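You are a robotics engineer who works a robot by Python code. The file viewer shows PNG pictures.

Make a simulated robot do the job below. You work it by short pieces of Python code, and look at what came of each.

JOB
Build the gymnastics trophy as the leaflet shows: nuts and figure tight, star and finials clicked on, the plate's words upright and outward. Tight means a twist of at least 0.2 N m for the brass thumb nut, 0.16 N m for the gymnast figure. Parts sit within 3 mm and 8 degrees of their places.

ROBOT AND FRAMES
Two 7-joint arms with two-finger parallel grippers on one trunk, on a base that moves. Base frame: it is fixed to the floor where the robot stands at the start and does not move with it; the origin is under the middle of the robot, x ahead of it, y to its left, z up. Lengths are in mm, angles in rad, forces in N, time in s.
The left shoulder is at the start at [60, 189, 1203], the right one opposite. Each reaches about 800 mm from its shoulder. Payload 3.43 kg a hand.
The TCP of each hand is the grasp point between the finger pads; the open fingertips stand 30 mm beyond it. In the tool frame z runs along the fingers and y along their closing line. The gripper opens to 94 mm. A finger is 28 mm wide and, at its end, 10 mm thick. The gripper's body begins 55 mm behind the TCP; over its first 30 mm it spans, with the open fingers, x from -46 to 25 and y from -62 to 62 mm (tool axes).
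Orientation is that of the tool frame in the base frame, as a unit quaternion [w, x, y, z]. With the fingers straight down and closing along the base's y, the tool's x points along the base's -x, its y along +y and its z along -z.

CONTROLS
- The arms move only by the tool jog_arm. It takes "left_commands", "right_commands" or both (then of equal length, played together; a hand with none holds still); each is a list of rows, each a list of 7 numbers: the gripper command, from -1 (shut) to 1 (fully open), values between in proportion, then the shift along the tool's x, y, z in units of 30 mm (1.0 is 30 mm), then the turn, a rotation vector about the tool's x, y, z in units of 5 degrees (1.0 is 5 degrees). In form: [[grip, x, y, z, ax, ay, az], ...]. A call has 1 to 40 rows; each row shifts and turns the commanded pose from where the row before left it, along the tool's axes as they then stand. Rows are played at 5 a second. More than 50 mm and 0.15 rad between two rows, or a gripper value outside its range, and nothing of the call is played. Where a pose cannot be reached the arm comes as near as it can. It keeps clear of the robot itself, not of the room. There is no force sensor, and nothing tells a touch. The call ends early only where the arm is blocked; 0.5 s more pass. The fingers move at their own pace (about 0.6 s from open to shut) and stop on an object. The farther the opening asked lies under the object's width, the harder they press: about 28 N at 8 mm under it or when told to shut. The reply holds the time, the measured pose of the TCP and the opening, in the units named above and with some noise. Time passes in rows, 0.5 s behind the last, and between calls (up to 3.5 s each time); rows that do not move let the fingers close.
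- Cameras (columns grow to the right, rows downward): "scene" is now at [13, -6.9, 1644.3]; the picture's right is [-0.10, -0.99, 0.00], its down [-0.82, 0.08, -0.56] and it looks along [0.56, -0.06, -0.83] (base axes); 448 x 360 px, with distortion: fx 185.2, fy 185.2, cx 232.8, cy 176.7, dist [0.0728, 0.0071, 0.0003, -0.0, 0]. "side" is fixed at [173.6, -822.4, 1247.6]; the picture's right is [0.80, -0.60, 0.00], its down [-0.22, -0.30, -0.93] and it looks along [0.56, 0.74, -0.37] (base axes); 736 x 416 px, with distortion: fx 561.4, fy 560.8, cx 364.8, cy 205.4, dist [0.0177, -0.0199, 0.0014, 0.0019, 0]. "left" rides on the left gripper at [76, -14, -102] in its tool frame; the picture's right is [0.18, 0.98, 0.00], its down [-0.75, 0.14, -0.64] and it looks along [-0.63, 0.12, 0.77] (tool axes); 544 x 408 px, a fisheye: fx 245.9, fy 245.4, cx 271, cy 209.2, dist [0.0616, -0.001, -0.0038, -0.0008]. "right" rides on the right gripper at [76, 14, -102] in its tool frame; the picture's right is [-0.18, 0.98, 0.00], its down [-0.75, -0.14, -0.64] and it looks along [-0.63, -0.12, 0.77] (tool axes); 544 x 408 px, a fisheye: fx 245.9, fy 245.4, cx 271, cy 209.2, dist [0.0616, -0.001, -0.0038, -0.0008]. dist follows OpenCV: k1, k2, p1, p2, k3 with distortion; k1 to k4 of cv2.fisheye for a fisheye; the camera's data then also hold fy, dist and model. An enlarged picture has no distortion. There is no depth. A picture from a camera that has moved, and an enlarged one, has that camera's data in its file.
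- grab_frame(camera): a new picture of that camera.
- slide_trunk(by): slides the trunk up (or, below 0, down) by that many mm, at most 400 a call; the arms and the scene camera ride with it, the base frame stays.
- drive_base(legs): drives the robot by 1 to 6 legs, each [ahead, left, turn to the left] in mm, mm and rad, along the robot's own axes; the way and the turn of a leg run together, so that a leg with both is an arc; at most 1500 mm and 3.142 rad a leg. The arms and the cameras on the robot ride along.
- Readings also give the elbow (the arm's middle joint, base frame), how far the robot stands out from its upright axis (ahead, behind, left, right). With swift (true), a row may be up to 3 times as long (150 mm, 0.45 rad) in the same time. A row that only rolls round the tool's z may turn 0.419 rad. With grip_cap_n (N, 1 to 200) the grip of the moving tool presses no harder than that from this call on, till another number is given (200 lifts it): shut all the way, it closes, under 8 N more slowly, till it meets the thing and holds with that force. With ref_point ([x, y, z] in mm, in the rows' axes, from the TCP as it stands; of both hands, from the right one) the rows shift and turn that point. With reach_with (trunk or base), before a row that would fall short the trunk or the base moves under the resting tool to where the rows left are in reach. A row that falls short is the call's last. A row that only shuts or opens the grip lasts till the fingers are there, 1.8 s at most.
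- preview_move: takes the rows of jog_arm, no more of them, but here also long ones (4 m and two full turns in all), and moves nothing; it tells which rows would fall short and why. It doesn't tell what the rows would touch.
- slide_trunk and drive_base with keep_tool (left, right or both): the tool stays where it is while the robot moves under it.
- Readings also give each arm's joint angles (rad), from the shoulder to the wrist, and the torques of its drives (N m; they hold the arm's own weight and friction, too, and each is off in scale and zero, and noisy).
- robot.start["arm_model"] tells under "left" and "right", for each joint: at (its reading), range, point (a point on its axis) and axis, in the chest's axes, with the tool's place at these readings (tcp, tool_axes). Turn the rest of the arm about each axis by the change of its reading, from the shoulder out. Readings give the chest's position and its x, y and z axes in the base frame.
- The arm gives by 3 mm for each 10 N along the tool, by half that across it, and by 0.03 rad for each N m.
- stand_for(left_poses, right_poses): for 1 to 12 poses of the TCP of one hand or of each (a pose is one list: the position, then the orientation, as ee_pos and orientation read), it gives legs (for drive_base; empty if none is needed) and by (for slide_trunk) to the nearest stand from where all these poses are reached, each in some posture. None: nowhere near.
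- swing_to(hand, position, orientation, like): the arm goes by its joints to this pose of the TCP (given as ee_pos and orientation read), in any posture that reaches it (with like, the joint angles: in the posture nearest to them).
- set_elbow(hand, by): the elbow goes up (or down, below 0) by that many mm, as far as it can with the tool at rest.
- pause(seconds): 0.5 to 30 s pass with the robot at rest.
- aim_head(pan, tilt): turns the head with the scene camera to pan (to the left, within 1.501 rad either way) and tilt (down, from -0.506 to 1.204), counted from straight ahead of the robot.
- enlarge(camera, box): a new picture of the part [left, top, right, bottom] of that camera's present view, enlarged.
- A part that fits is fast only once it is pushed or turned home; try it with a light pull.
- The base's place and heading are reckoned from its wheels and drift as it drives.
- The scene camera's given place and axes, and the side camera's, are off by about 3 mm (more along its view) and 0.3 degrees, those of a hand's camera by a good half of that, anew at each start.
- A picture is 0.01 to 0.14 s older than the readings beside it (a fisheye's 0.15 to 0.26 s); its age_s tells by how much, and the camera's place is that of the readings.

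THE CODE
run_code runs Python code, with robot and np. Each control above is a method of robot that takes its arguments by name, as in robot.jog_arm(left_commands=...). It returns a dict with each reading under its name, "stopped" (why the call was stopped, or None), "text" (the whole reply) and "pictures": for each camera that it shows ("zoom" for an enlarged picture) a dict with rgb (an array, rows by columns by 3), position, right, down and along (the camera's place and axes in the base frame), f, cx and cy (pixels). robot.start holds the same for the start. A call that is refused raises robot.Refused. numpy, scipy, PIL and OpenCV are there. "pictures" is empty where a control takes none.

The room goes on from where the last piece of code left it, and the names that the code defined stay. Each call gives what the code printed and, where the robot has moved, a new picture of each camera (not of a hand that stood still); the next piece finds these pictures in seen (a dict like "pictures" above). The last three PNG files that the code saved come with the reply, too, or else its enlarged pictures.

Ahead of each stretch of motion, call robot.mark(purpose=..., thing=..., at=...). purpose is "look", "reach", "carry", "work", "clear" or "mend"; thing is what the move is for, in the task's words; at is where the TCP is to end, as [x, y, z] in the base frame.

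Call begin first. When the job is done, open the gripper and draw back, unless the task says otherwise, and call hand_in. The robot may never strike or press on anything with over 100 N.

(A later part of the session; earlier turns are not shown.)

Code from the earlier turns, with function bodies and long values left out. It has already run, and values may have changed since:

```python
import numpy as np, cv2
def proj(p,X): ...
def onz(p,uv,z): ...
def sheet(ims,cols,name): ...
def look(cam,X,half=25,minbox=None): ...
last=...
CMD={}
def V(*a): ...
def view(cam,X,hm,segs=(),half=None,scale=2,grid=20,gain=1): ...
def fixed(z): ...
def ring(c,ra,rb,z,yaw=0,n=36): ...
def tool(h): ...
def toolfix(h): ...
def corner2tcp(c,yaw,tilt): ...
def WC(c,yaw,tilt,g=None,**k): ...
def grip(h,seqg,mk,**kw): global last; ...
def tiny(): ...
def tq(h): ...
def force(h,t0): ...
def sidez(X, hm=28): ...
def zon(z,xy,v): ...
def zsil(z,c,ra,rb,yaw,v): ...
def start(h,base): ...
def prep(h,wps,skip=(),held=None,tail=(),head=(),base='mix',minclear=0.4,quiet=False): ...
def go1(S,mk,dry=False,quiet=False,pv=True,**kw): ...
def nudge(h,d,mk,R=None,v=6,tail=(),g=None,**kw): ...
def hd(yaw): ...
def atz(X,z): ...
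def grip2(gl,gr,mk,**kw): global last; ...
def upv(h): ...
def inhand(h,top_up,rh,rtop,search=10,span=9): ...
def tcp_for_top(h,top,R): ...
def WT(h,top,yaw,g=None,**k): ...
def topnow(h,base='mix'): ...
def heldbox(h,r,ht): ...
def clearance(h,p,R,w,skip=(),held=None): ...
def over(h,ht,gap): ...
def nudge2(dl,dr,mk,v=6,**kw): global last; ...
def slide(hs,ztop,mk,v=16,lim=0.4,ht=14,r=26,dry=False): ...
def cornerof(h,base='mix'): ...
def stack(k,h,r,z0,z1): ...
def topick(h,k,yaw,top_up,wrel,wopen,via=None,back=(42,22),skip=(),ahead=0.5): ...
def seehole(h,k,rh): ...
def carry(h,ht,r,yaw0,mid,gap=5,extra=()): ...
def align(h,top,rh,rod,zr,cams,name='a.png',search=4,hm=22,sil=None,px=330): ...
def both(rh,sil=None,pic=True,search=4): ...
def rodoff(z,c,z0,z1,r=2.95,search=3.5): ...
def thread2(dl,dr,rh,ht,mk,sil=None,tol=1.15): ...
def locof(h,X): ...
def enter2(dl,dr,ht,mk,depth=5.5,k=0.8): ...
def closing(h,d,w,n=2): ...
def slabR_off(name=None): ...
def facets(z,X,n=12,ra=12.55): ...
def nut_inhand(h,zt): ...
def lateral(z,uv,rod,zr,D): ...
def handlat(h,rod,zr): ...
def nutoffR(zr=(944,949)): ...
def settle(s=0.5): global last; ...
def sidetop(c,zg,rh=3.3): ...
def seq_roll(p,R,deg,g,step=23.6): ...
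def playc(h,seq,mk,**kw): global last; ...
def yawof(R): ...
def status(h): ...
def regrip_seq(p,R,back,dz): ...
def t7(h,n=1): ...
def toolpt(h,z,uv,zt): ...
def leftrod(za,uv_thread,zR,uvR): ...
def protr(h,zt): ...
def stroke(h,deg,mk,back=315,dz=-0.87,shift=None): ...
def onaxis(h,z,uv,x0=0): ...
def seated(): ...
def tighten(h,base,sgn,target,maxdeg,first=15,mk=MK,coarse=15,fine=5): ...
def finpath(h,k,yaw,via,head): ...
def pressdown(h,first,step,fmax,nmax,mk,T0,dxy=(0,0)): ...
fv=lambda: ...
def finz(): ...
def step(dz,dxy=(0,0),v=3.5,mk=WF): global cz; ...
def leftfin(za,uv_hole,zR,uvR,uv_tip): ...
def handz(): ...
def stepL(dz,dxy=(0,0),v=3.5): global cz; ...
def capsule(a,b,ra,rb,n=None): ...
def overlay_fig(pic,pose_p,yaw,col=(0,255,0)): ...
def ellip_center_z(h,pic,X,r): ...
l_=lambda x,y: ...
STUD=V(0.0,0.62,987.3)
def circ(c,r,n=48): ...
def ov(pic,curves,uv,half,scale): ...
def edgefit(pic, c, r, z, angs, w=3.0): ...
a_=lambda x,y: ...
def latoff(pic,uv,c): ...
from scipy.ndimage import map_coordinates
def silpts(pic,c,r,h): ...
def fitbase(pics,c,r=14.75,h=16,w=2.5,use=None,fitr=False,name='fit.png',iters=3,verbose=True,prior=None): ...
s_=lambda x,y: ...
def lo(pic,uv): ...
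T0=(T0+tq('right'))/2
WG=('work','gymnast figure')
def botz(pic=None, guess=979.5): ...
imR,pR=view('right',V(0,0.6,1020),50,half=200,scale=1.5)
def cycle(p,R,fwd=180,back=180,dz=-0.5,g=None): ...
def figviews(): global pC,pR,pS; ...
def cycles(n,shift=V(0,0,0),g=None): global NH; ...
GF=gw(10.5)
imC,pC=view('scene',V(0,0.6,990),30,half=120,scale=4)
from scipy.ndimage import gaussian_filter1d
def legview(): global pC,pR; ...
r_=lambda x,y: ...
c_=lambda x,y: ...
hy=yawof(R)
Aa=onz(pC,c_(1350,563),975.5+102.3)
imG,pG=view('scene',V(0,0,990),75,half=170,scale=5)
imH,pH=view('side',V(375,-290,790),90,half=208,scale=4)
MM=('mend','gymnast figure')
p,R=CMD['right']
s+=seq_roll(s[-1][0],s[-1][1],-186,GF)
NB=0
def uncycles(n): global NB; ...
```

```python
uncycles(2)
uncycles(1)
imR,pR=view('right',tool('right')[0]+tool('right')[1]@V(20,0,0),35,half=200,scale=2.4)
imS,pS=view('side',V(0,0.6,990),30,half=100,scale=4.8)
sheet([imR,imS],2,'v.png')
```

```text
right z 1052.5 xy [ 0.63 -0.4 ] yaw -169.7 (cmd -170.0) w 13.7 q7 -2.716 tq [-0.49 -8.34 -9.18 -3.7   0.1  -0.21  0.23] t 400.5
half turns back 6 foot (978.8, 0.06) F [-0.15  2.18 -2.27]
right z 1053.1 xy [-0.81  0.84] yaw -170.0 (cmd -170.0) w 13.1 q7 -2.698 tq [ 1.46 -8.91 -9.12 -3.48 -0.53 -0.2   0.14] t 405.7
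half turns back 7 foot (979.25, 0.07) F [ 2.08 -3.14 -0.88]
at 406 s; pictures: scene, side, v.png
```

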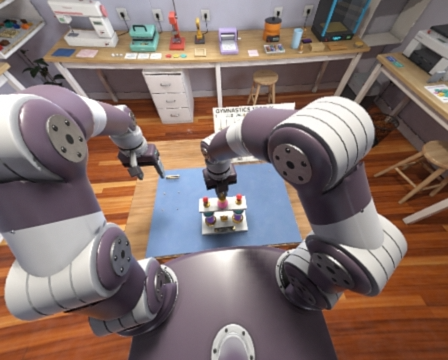

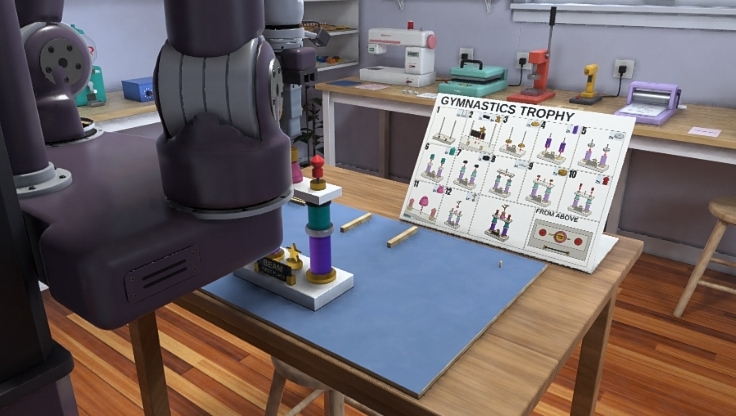

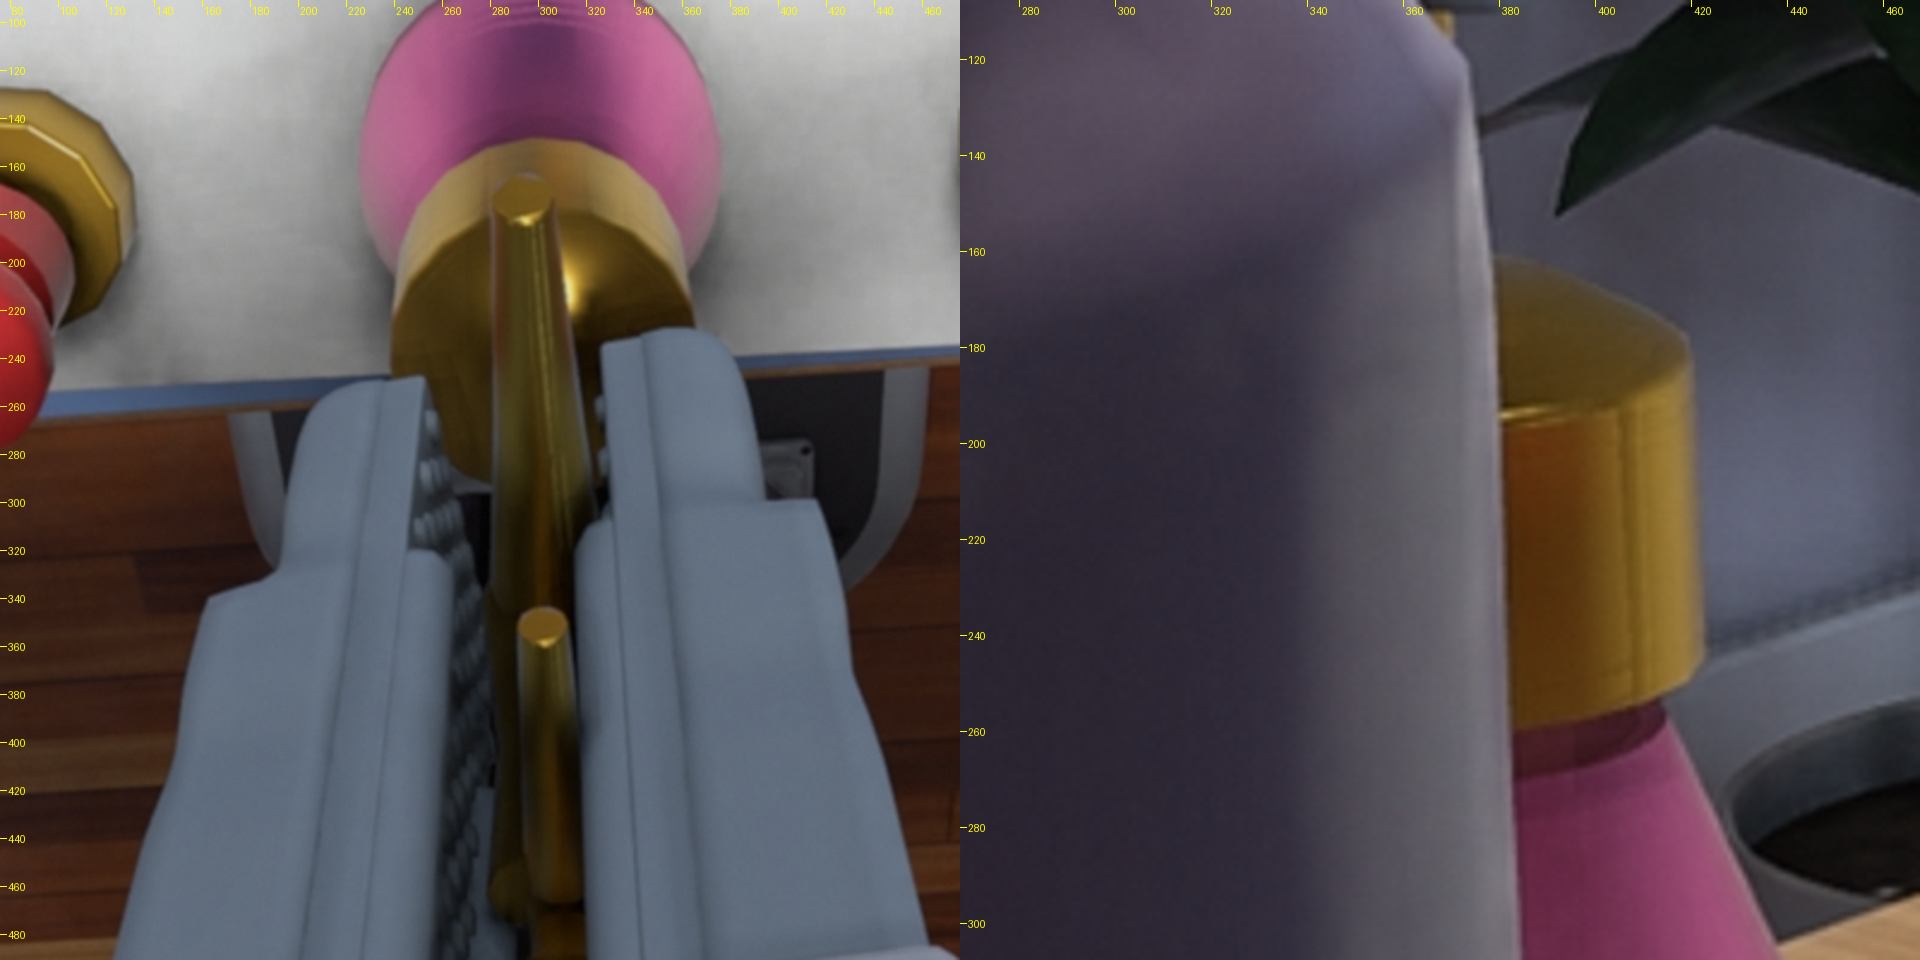

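```python
p,R=CMD['right']
s=cycle(p,R,fwd=0,back=-180,dz=+0.5,g=-1); p2,R2=s[-1][:2]
s+=[(p2+V(-0.4,0.2,1.6),R2,-1)]
s+=seq_roll(s[-1][0],R2,-190,-1)
playc('right',s,MM); status('right'); print(last['stopped'])
print('foot',botz(guess=980.5),'F',force('right',T0), CMD['right'][0])
imR,pR=view('right',tool('right')[0]+tool('right')[1]@V(20,0,0),35,half=200,scale=2.4)
imS,pS=view('side',V(0,0.6,990),30,half=100,scale=4.8)
sheet([imR,imS],2,'v.png')
```

```text
right z 1055.0 xy [0.36 0.24] yaw -159.7 (cmd -160.0) w 13.3 q7 -2.885 tq [-0.23 -8.98 -9.7  -3.88 -0.11  0.05  0.23] t 411.4
None
foot (980.7, 0.07) F [-0.41  0.92  0.05] [   0.7     0.37 1055.8 ]
at 411 s; pictures: scene, right, side, v.png
```

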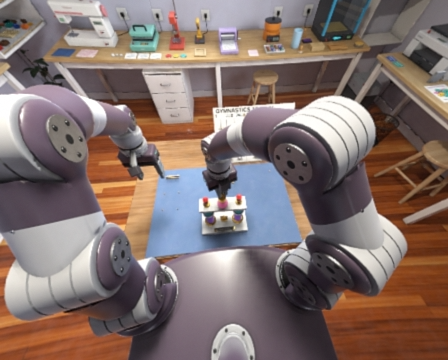

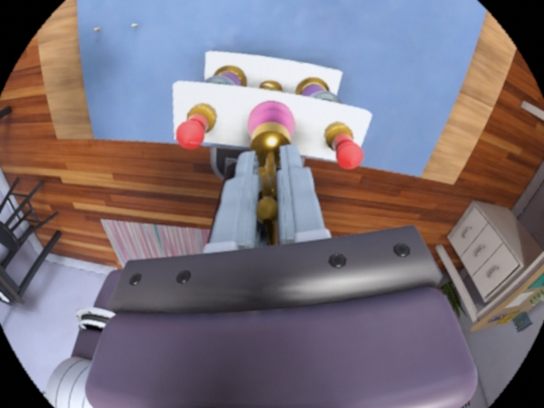

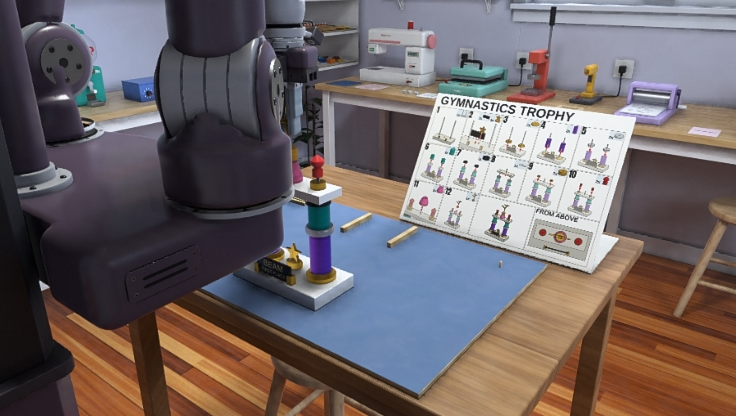

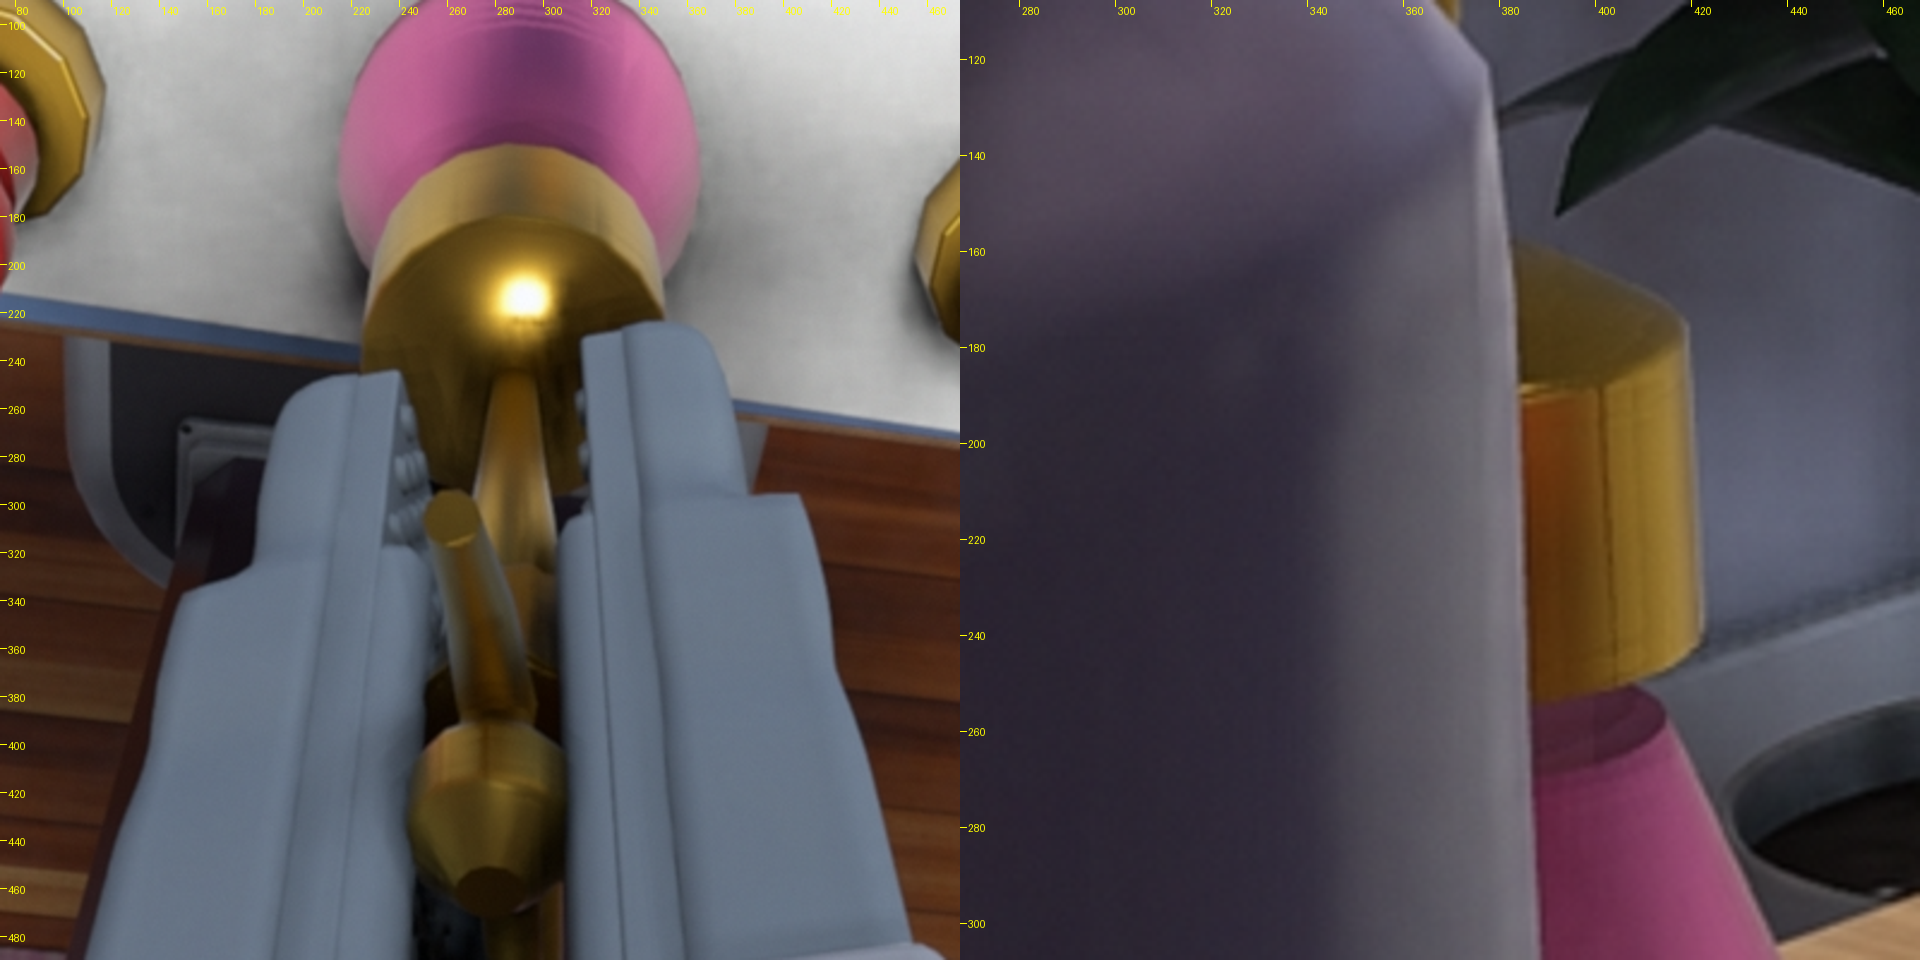

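```python
r_=lambda x,y:(100+(x-63)/2.4,120+(y-73)/2.4)
p,R=tool('right'); hy=yawof(R)%360
for zb in (73.8,74.5,75.2):
    a=toolpt('right',pR,r_(451,518),zb-102.3); b=toolpt('right',pR,r_(492,890),zb-102.0)
    lag=np.degrees(np.arctan2(-(a-b)[1],(a-b)[0])); print(zb,'arm',a,'head',b,'lag',round(lag,1),round(np.degrees(np.arctan2(-a[1],a[0])),1),'heading',round(90-hy-lag,1))
print(hy)
# the same reading for the first start and the tight position
print('first start lag',np.degrees(np.arctan2(-(-0.26+0.46),33.38-8.87)))
tiny()
```

```text
73.8 arm [ 33.49   2.58 -28.5 ] head [  9.39  -0.12 -28.2 ] lag -6.4 -4.4 heading -103.9
74.5 arm [ 33.08   2.48 -27.8 ] head [  8.75  -0.25 -27.5 ] lag -6.4 -4.3 heading -103.9
75.2 arm [ 32.68   2.37 -27.1 ] head [  8.12  -0.38 -26.8 ] lag -6.4 -4.2 heading -103.9
200.28408062269085
first start lag -0.46751944425088077
at 411 s; pictures: z.png
```

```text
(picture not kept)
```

```python
F_=pressdown('right',3.0,1.0,3.0,2,MM,T0,dxy=(0,0))
print('foot',botz(guess=979.3), CMD['right'][0])
tiny()
```

```text
asked 3.0 went 1.4 F [-1.68 -0.43 -4.06]
foot (980.05, 0.07) [   0.7     0.37 1052.8 ]
at 412 s; pictures: scene, side, z.png
```

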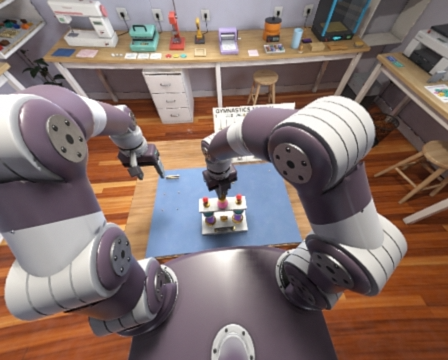

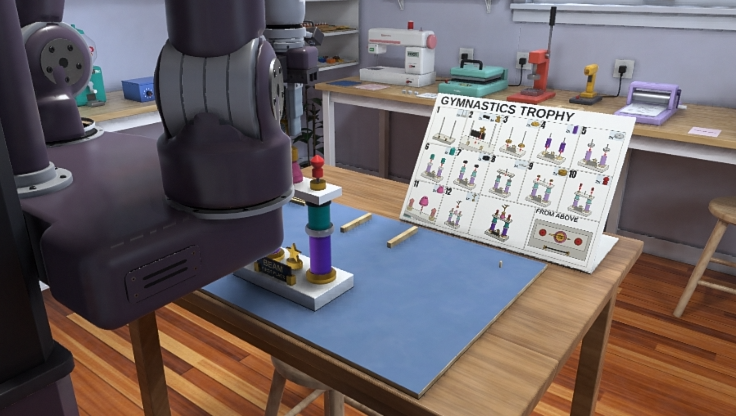

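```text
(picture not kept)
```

```python
PS=[]
def gapz(n=4,guess=None):
    # foot rim and cone rim heights from several side pictures
    out=[]
    for i in range(n):
        pic=look('side',V(0,0.6,985),30); rgb=pic['rgb'].astype(float); o=pic['position']; a0=np.arctan2(o[1],o[0])
        G=(rgb[...,1]-rgb[...,2])/(rgb.sum(2)+30); Lum=rgb[...,0]
        def edge(img,r,zc,das,sg,w=1.6):
            zs=np.linspace(zc-w,zc+w,129); prof=0
            for da in das:
                a=a0+np.radians(da); uv=proj(pic,np.c_[np.full(129,r*np.cos(a)),np.full(129,0.62+r*np.sin(a)),zs])
                prof=prof+map_coordinates(img,[uv[:,1],uv[:,0]],order=1)
            g=gaussian_filter1d(sg*np.gradient(prof),4); j=g.argmax(); m=(g>0.5*g[j])&(abs(np.arange(129)-j)<25)
            return ((zs[m]*(g[m]-0.5*g[j])).sum()/(g[m]-0.5*g[j]).sum())
        z0=botz(pic,guess or 979.7)[0]
        out.append((z0,edge(G,14.85,z0,np.arange(30,55,2),1),edge(Lum,11.9,975.5,np.arange(36,62,2),-1,w=1.0)))
    PS.append(pic)
    return np.mean(out,0).round(3),np.std(out,0).round(3)
print(gapz())
F_=pressdown('right',1.2,1.0,3.0,1,MM,T0,dxy=(0,0))
print(gapz())
tiny()
```

```text
(array([980.06, 980.12, 975.35]), array([0.02, 0.01, 0.  ]))
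asked 1.2 went 0.1 F [-2.58  1.48 -6.99]
(array([980.02, 980.04, 975.35]), array([0.03, 0.01, 0.  ]))
at 412 s; pictures: scene, side, z.png
```

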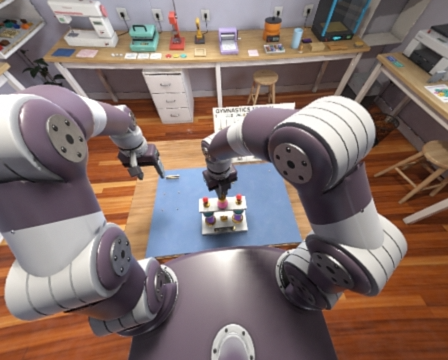

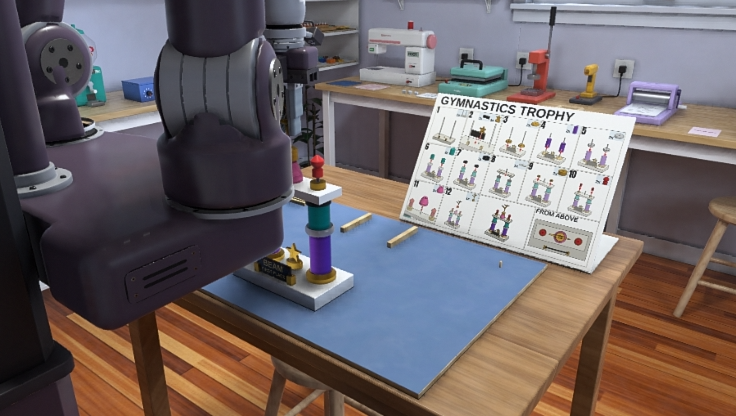

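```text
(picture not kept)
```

```python
p,R=CMD['right']
s=[(p+V(0,0,1.0),R,GF)]; s+=seq_roll(s[-1][0],R,116,GF)
playc('right',s,MM); status('right')
print(gapz(guess=979.6),'F',force('right',T0))
imR,pR=view('right',tool('right')[0]+tool('right')[1]@V(20,0,0),35,half=200,scale=2.4)
imS,pS=view('side',V(0,0.6,990),30,half=100,scale=4.8)
sheet([imR,imS],2,'v.png')
```

```text
right z 1053.5 xy [1.4  0.07] yaw 84.4 (cmd 84.0) w 13.5 q7 -0.867 tq [-1.13 -7.69 -7.78 -2.19  0.22  0.13  0.26] t 413.8
(array([979.38, 979.38, 975.36]), array([0.03, 0.01, 0.  ])) F [-3.49  2.01 -3.93]
at 414 s; pictures: scene, right, side, v.png
```

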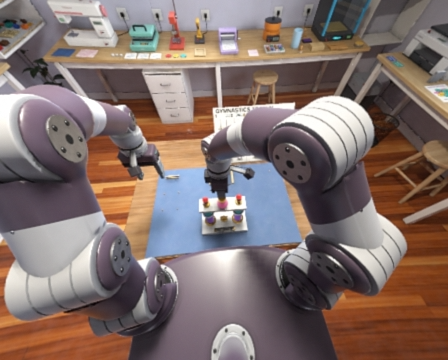

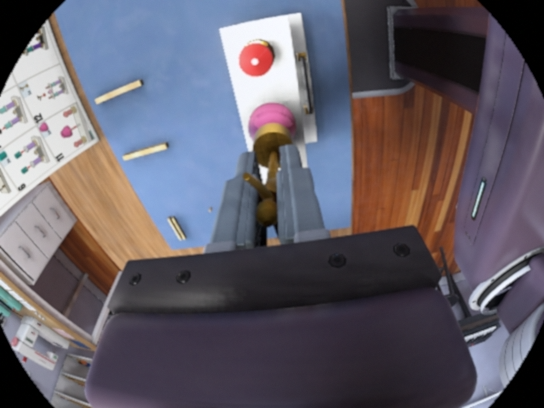

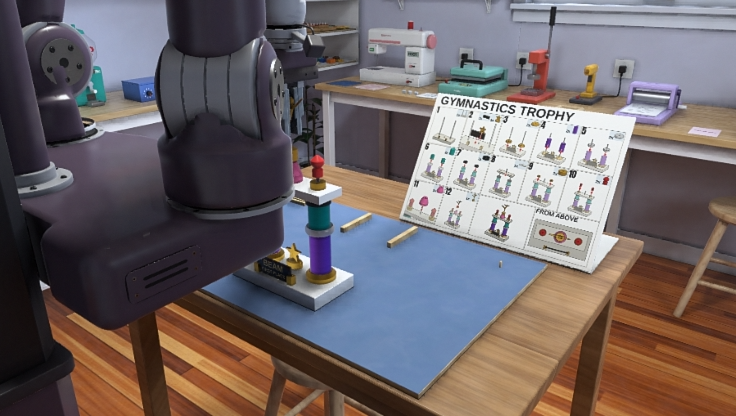

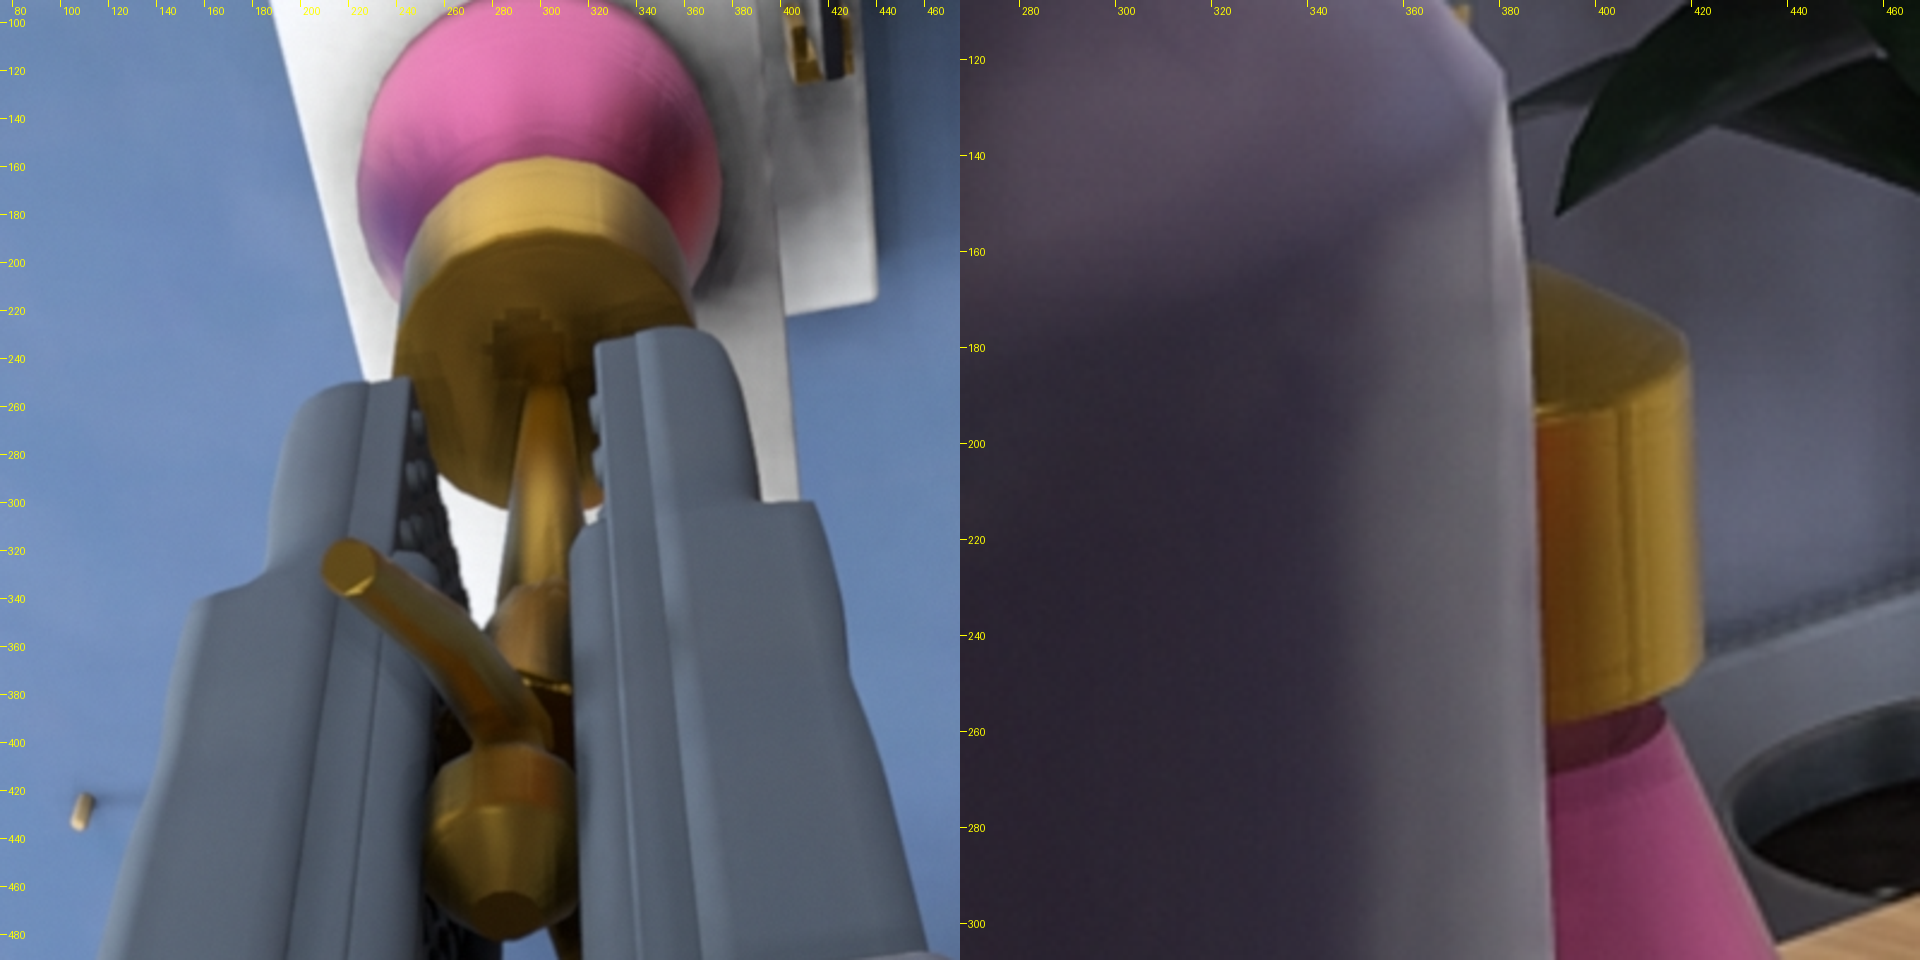

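```python
p,R=CMD['right']
s=seq_roll(p,R,-118,GF)
playc('right',s,MM); status('right')
print(gapz(guess=979.6),'F',force('right',T0))
imR,pR=view('right',tool('right')[0]+tool('right')[1]@V(20,0,0),35,half=200,scale=2.4)
imS,pS=view('side',V(0,0.6,990),30,half=100,scale=4.8)
sheet([imR,imS],2,'v.png')
```

```text
right z 1054.0 xy [-0.18  0.44] yaw -157.8 (cmd -158.0) w 13.2 q7 -2.93 tq [ 0.17 -7.38 -7.64 -2.1   0.06  0.46  0.14] t 415.3
(array([979.9 , 979.97, 975.35]), array([0., 0., 0.])) F [-1.81 -1.05 -4.3 ]
at 415 s; pictures: scene, right, side, v.png
```

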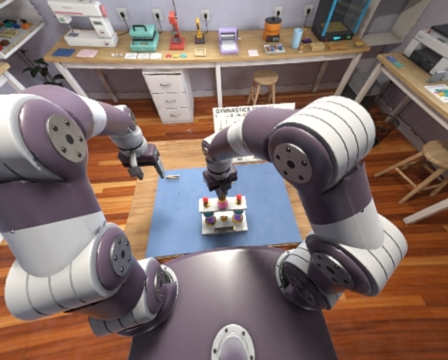

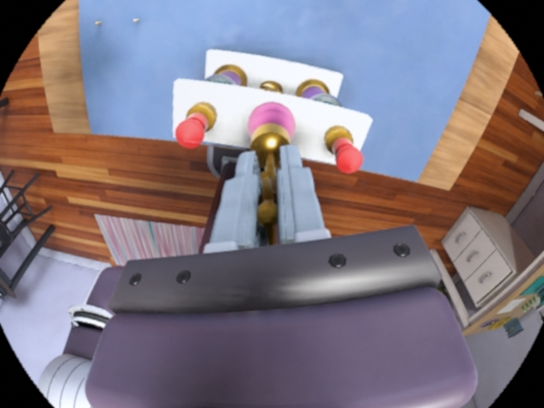

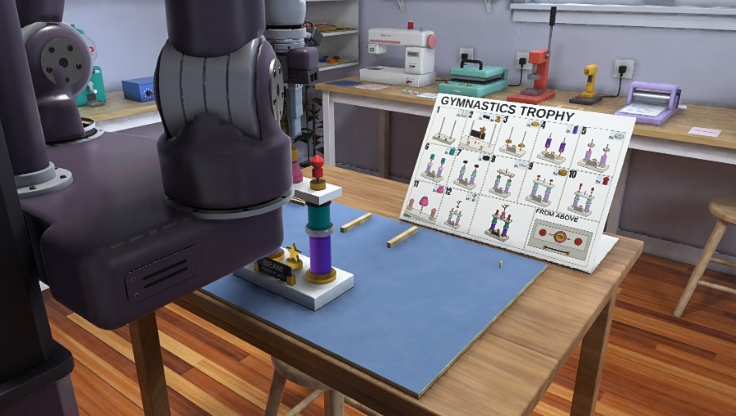

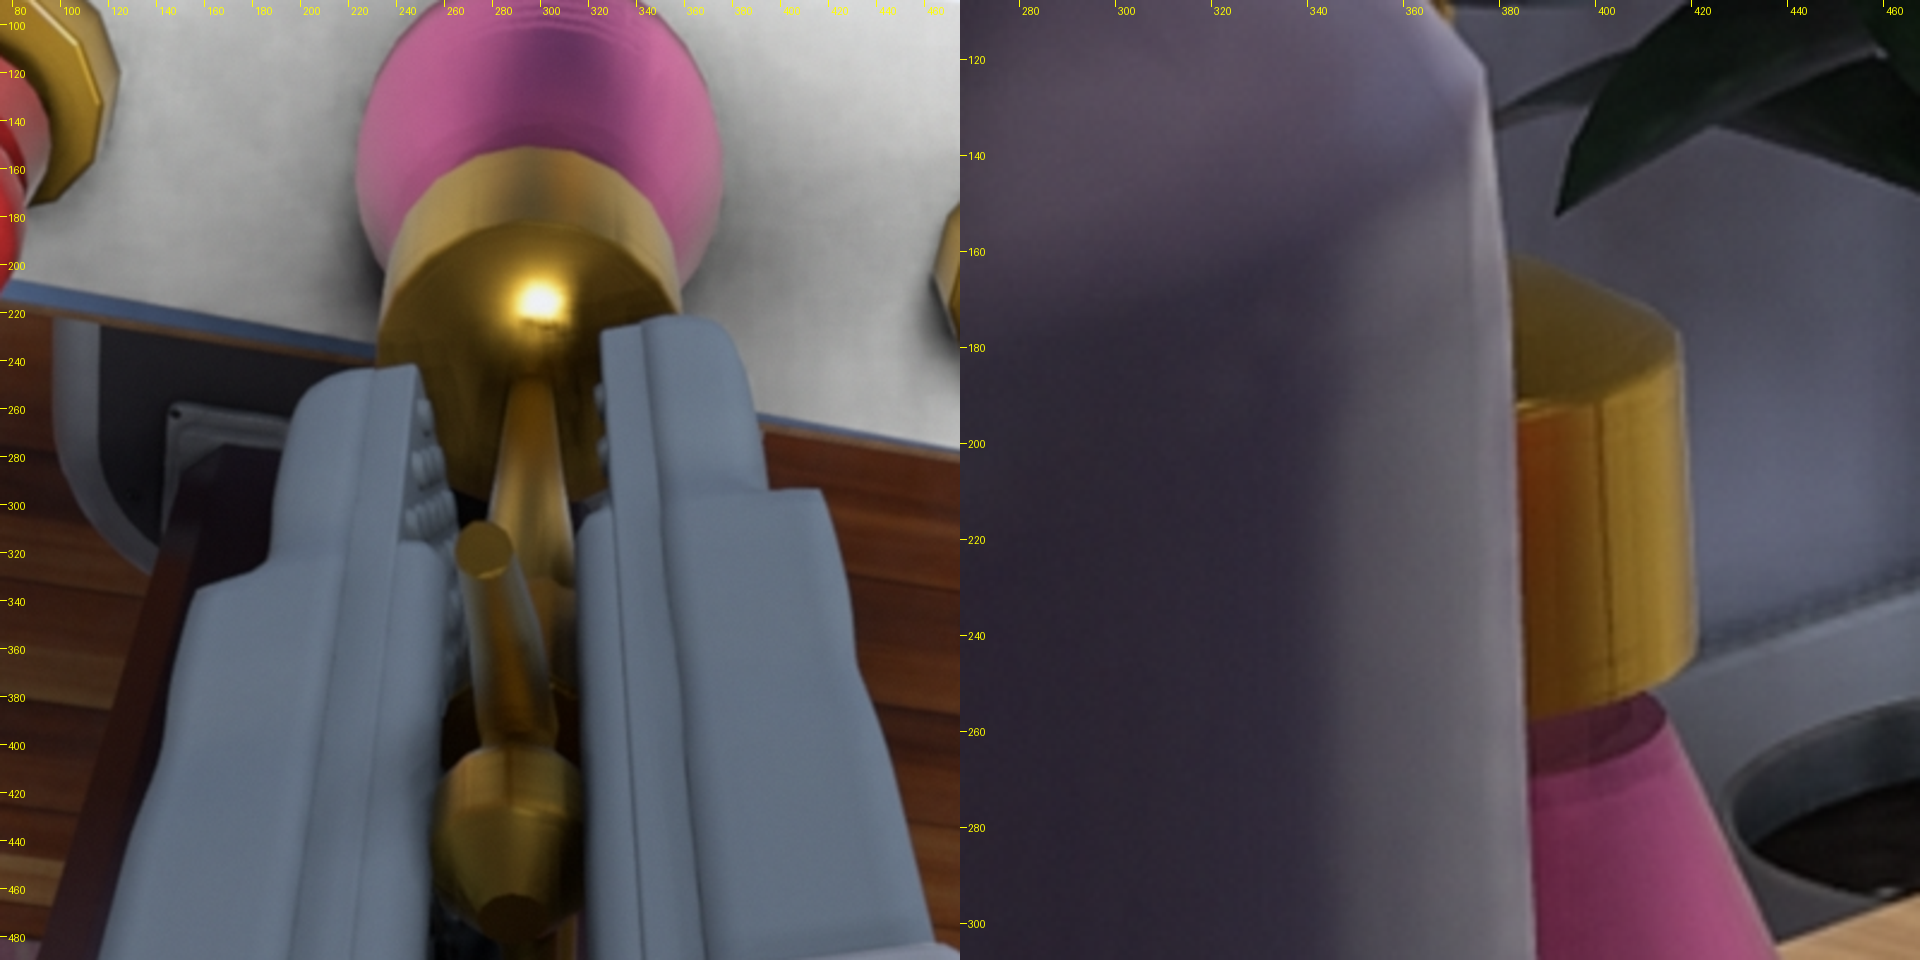

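```python
p,R=CMD['right']
playc('right',seq_roll(p,R,330,GF),WG); status('right')
print(gapz(2,guess=979.0),'F',force('right',T0))
TH=210
def cyc(n,shift=V(0,0,0)):
    global TH
    p,R=CMD['right']; s=[]
    for i in range(n):
        c=cycle(p,R)
        if i==0: c=c[:9]+[(a+shift,b,k) for a,b,k in c[9:]]
        s+=c; p,R=c[-1][:2]
    playc('right',s,WG); TH+=180*n; status('right')
    print('turned',TH,'expected',round(979.5-TH/360,2),'foot',botz(guess=979.5-TH/360),'F',force('right',T0))
cyc(2,V(0.2,-0.1,0.3))
figviews()
```

```text
right z 1051.5 xy [1.47 3.27] yaw -127.5 (cmd -128.0) w 12.7 q7 2.836 tq [ 1.46 -9.22 -8.51 -1.88 -0.46  0.89  0.28] t 418.5
(array([978.6 , 978.66, 975.31]), array([0., 0., 0.])) F [-2.57 -6.26  1.68]
right z 1050.4 xy [0.75 1.56] yaw -128.1 (cmd -128.0) w 13.3 q7 2.854 tq [ 0.75 -9.6  -9.53 -3.29 -0.31  0.26  0.19] t 428.6
turned 570 expected 977.92 foot (977.47, 0.16) F [-0.82 -2.66  1.96]
at 429 s; pictures: scene, right, side, v.png
```

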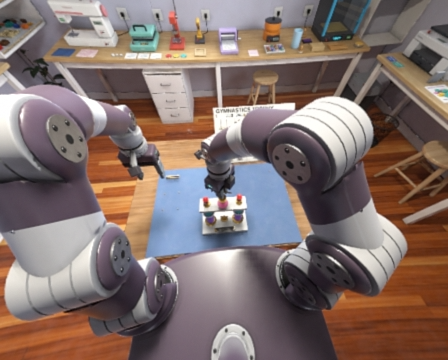

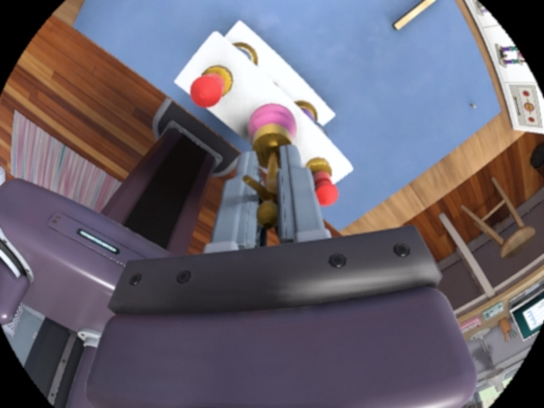

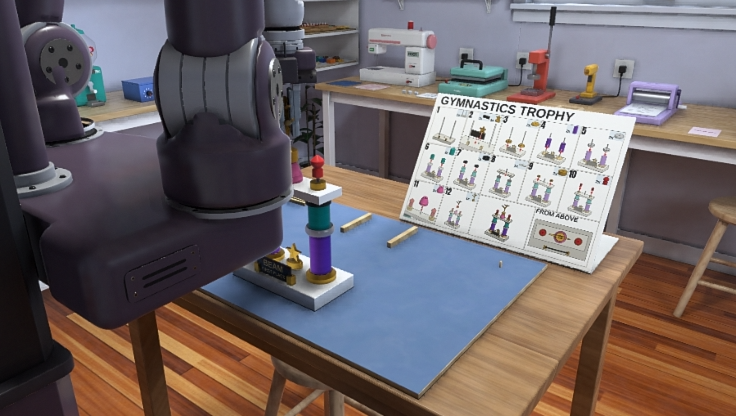

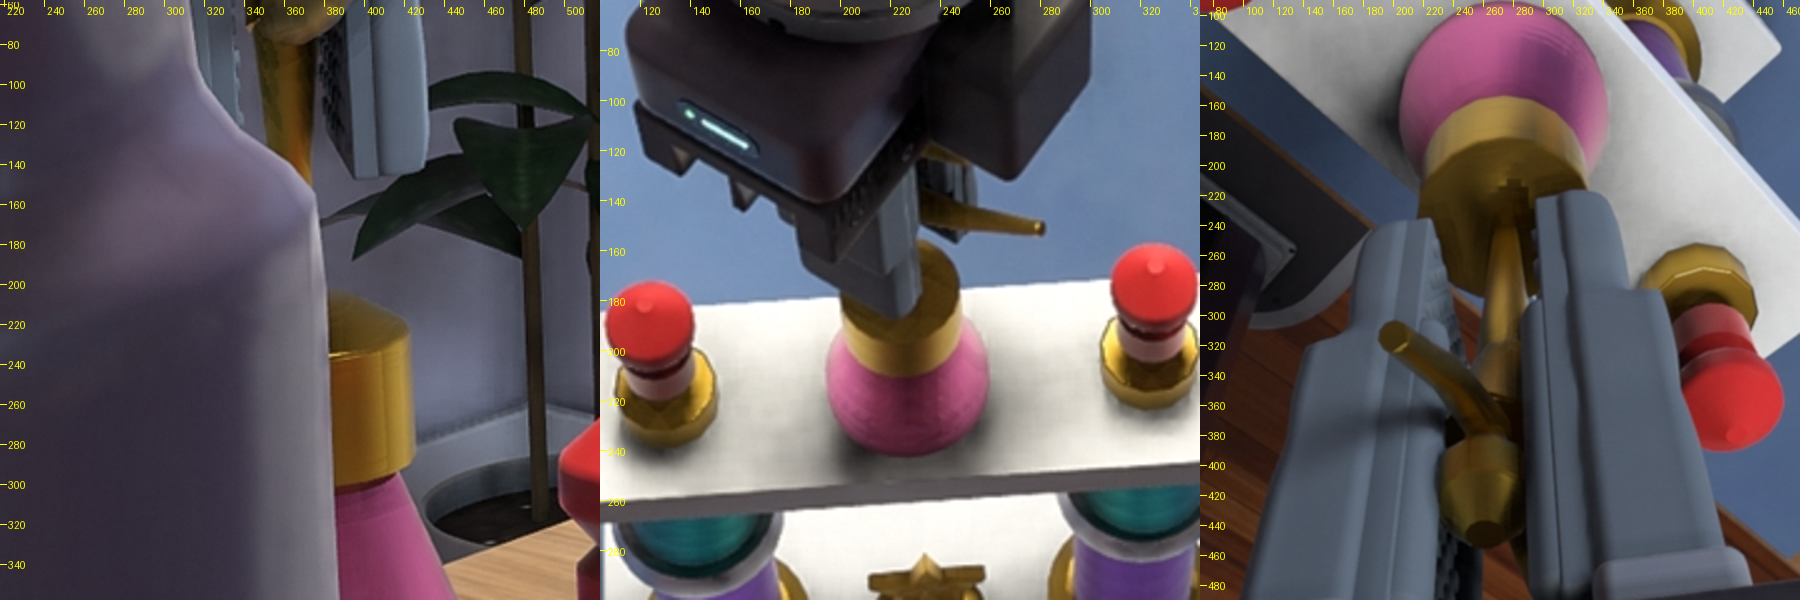

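```python
cyc(2)
cyc(2)
figviews()
```

```text
right z 1049.2 xy [-0.94  0.93] yaw -128.1 (cmd -128.0) w 13.9 q7 2.847 tq [ 0.71 -9.93 -9.91 -4.19 -0.34 -0.4   0.23] t 438.8
turned 930 expected 976.92 foot (976.77, 0.1) F [ 1.23 -1.16  1.66]
right z 1048.9 xy [-0.64  0.77] yaw -128.1 (cmd -128.0) w 13.8 q7 2.854 tq [  0.5   -9.84 -10.35  -4.59  -0.39  -0.45   0.21] t 449.0
turned 1290 expected 975.92 foot (975.87, 0.04) F [ 1.81 -0.16  1.61]
at 449 s; pictures: scene, side, v.png
```

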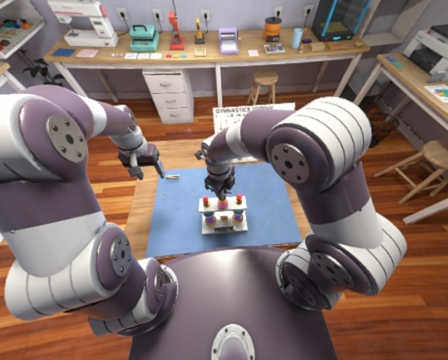

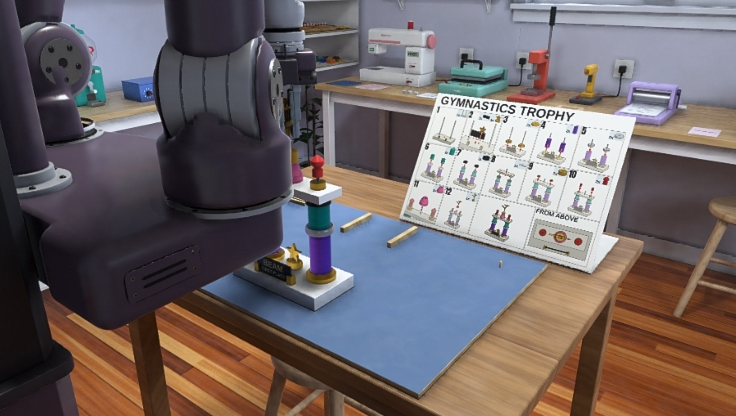

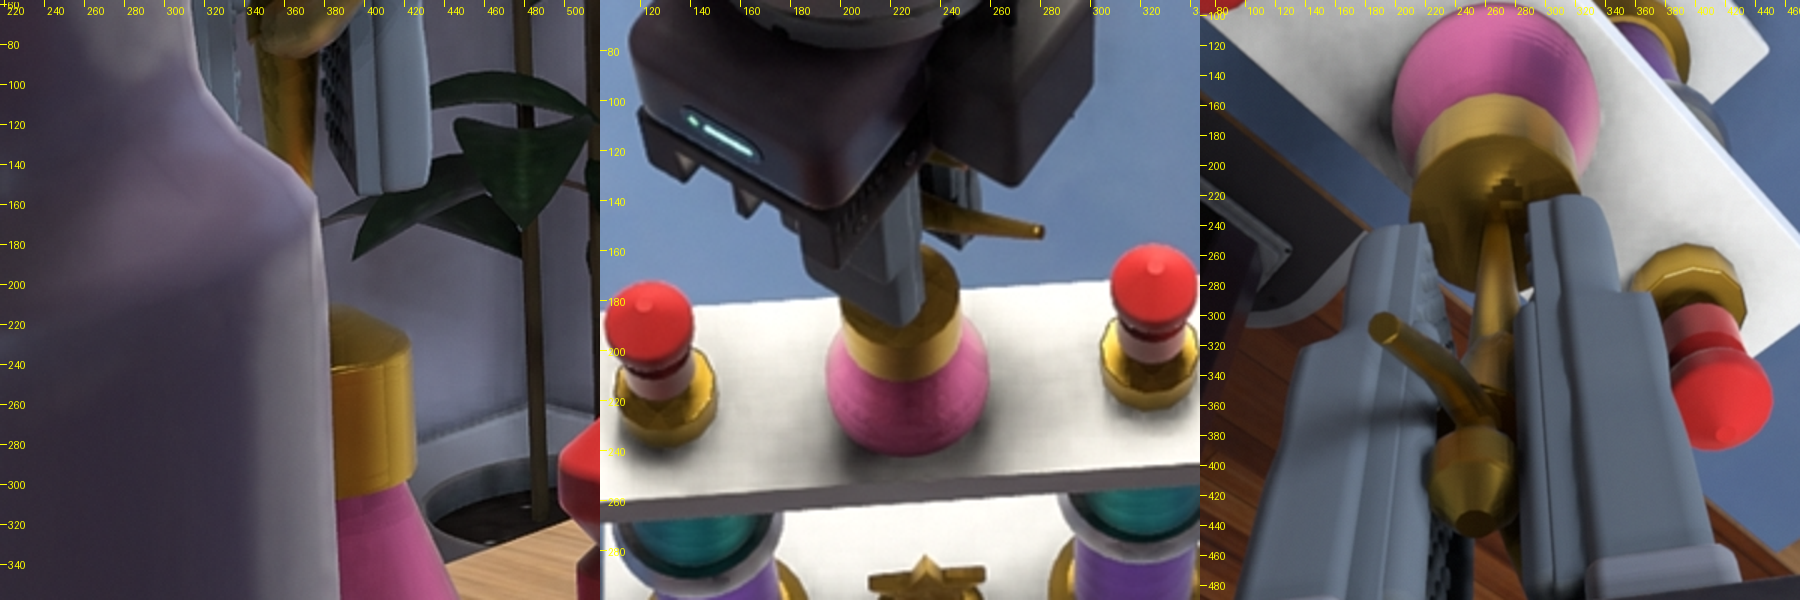

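```python
p,R=CMD['right']
playc('right',cycle(p,R,fwd=105,dz=-0.3,g=-1),WG); TH+=105; status('right')
a=tq('right')[6]-0.2; print(TH,round(a,3))
for i in range(5):
    if a>0.06: a=t7('right',2)-0.2
    if a>0.08 or TH>=1440: break
    p,R=CMD['right']; playc('right',seq_roll(p,R,12,-1),WG); TH+=12
    a=tq('right')[6]-0.2; print(TH,round(yawof(CMD['right'][1]),1),round(a,3),last['right_width'])
print('torque',a,'foot',botz(guess=975.5))
legview()
```

```text
right z 1047.7 xy [1.48 0.54] yaw -53.2 (cmd -53.0) w 13.1 q7 1.539 tq [-0.61 -9.49 -9.09 -2.64  0.1   0.44  0.23] t 453.7
1395 0.03
1407 -65.0 0.01 13.1
1419 -77.0 0.04 13.0
1431 -89.0 0.1 13.0
1443 -101.0 0.09 13.1
torque 0.08000000000000002 foot (975.55, 0.05)
origin R [[284.39 301.05]] C [[223.52 179.53]]
at 457 s; pictures: scene, right, side, v.png
```

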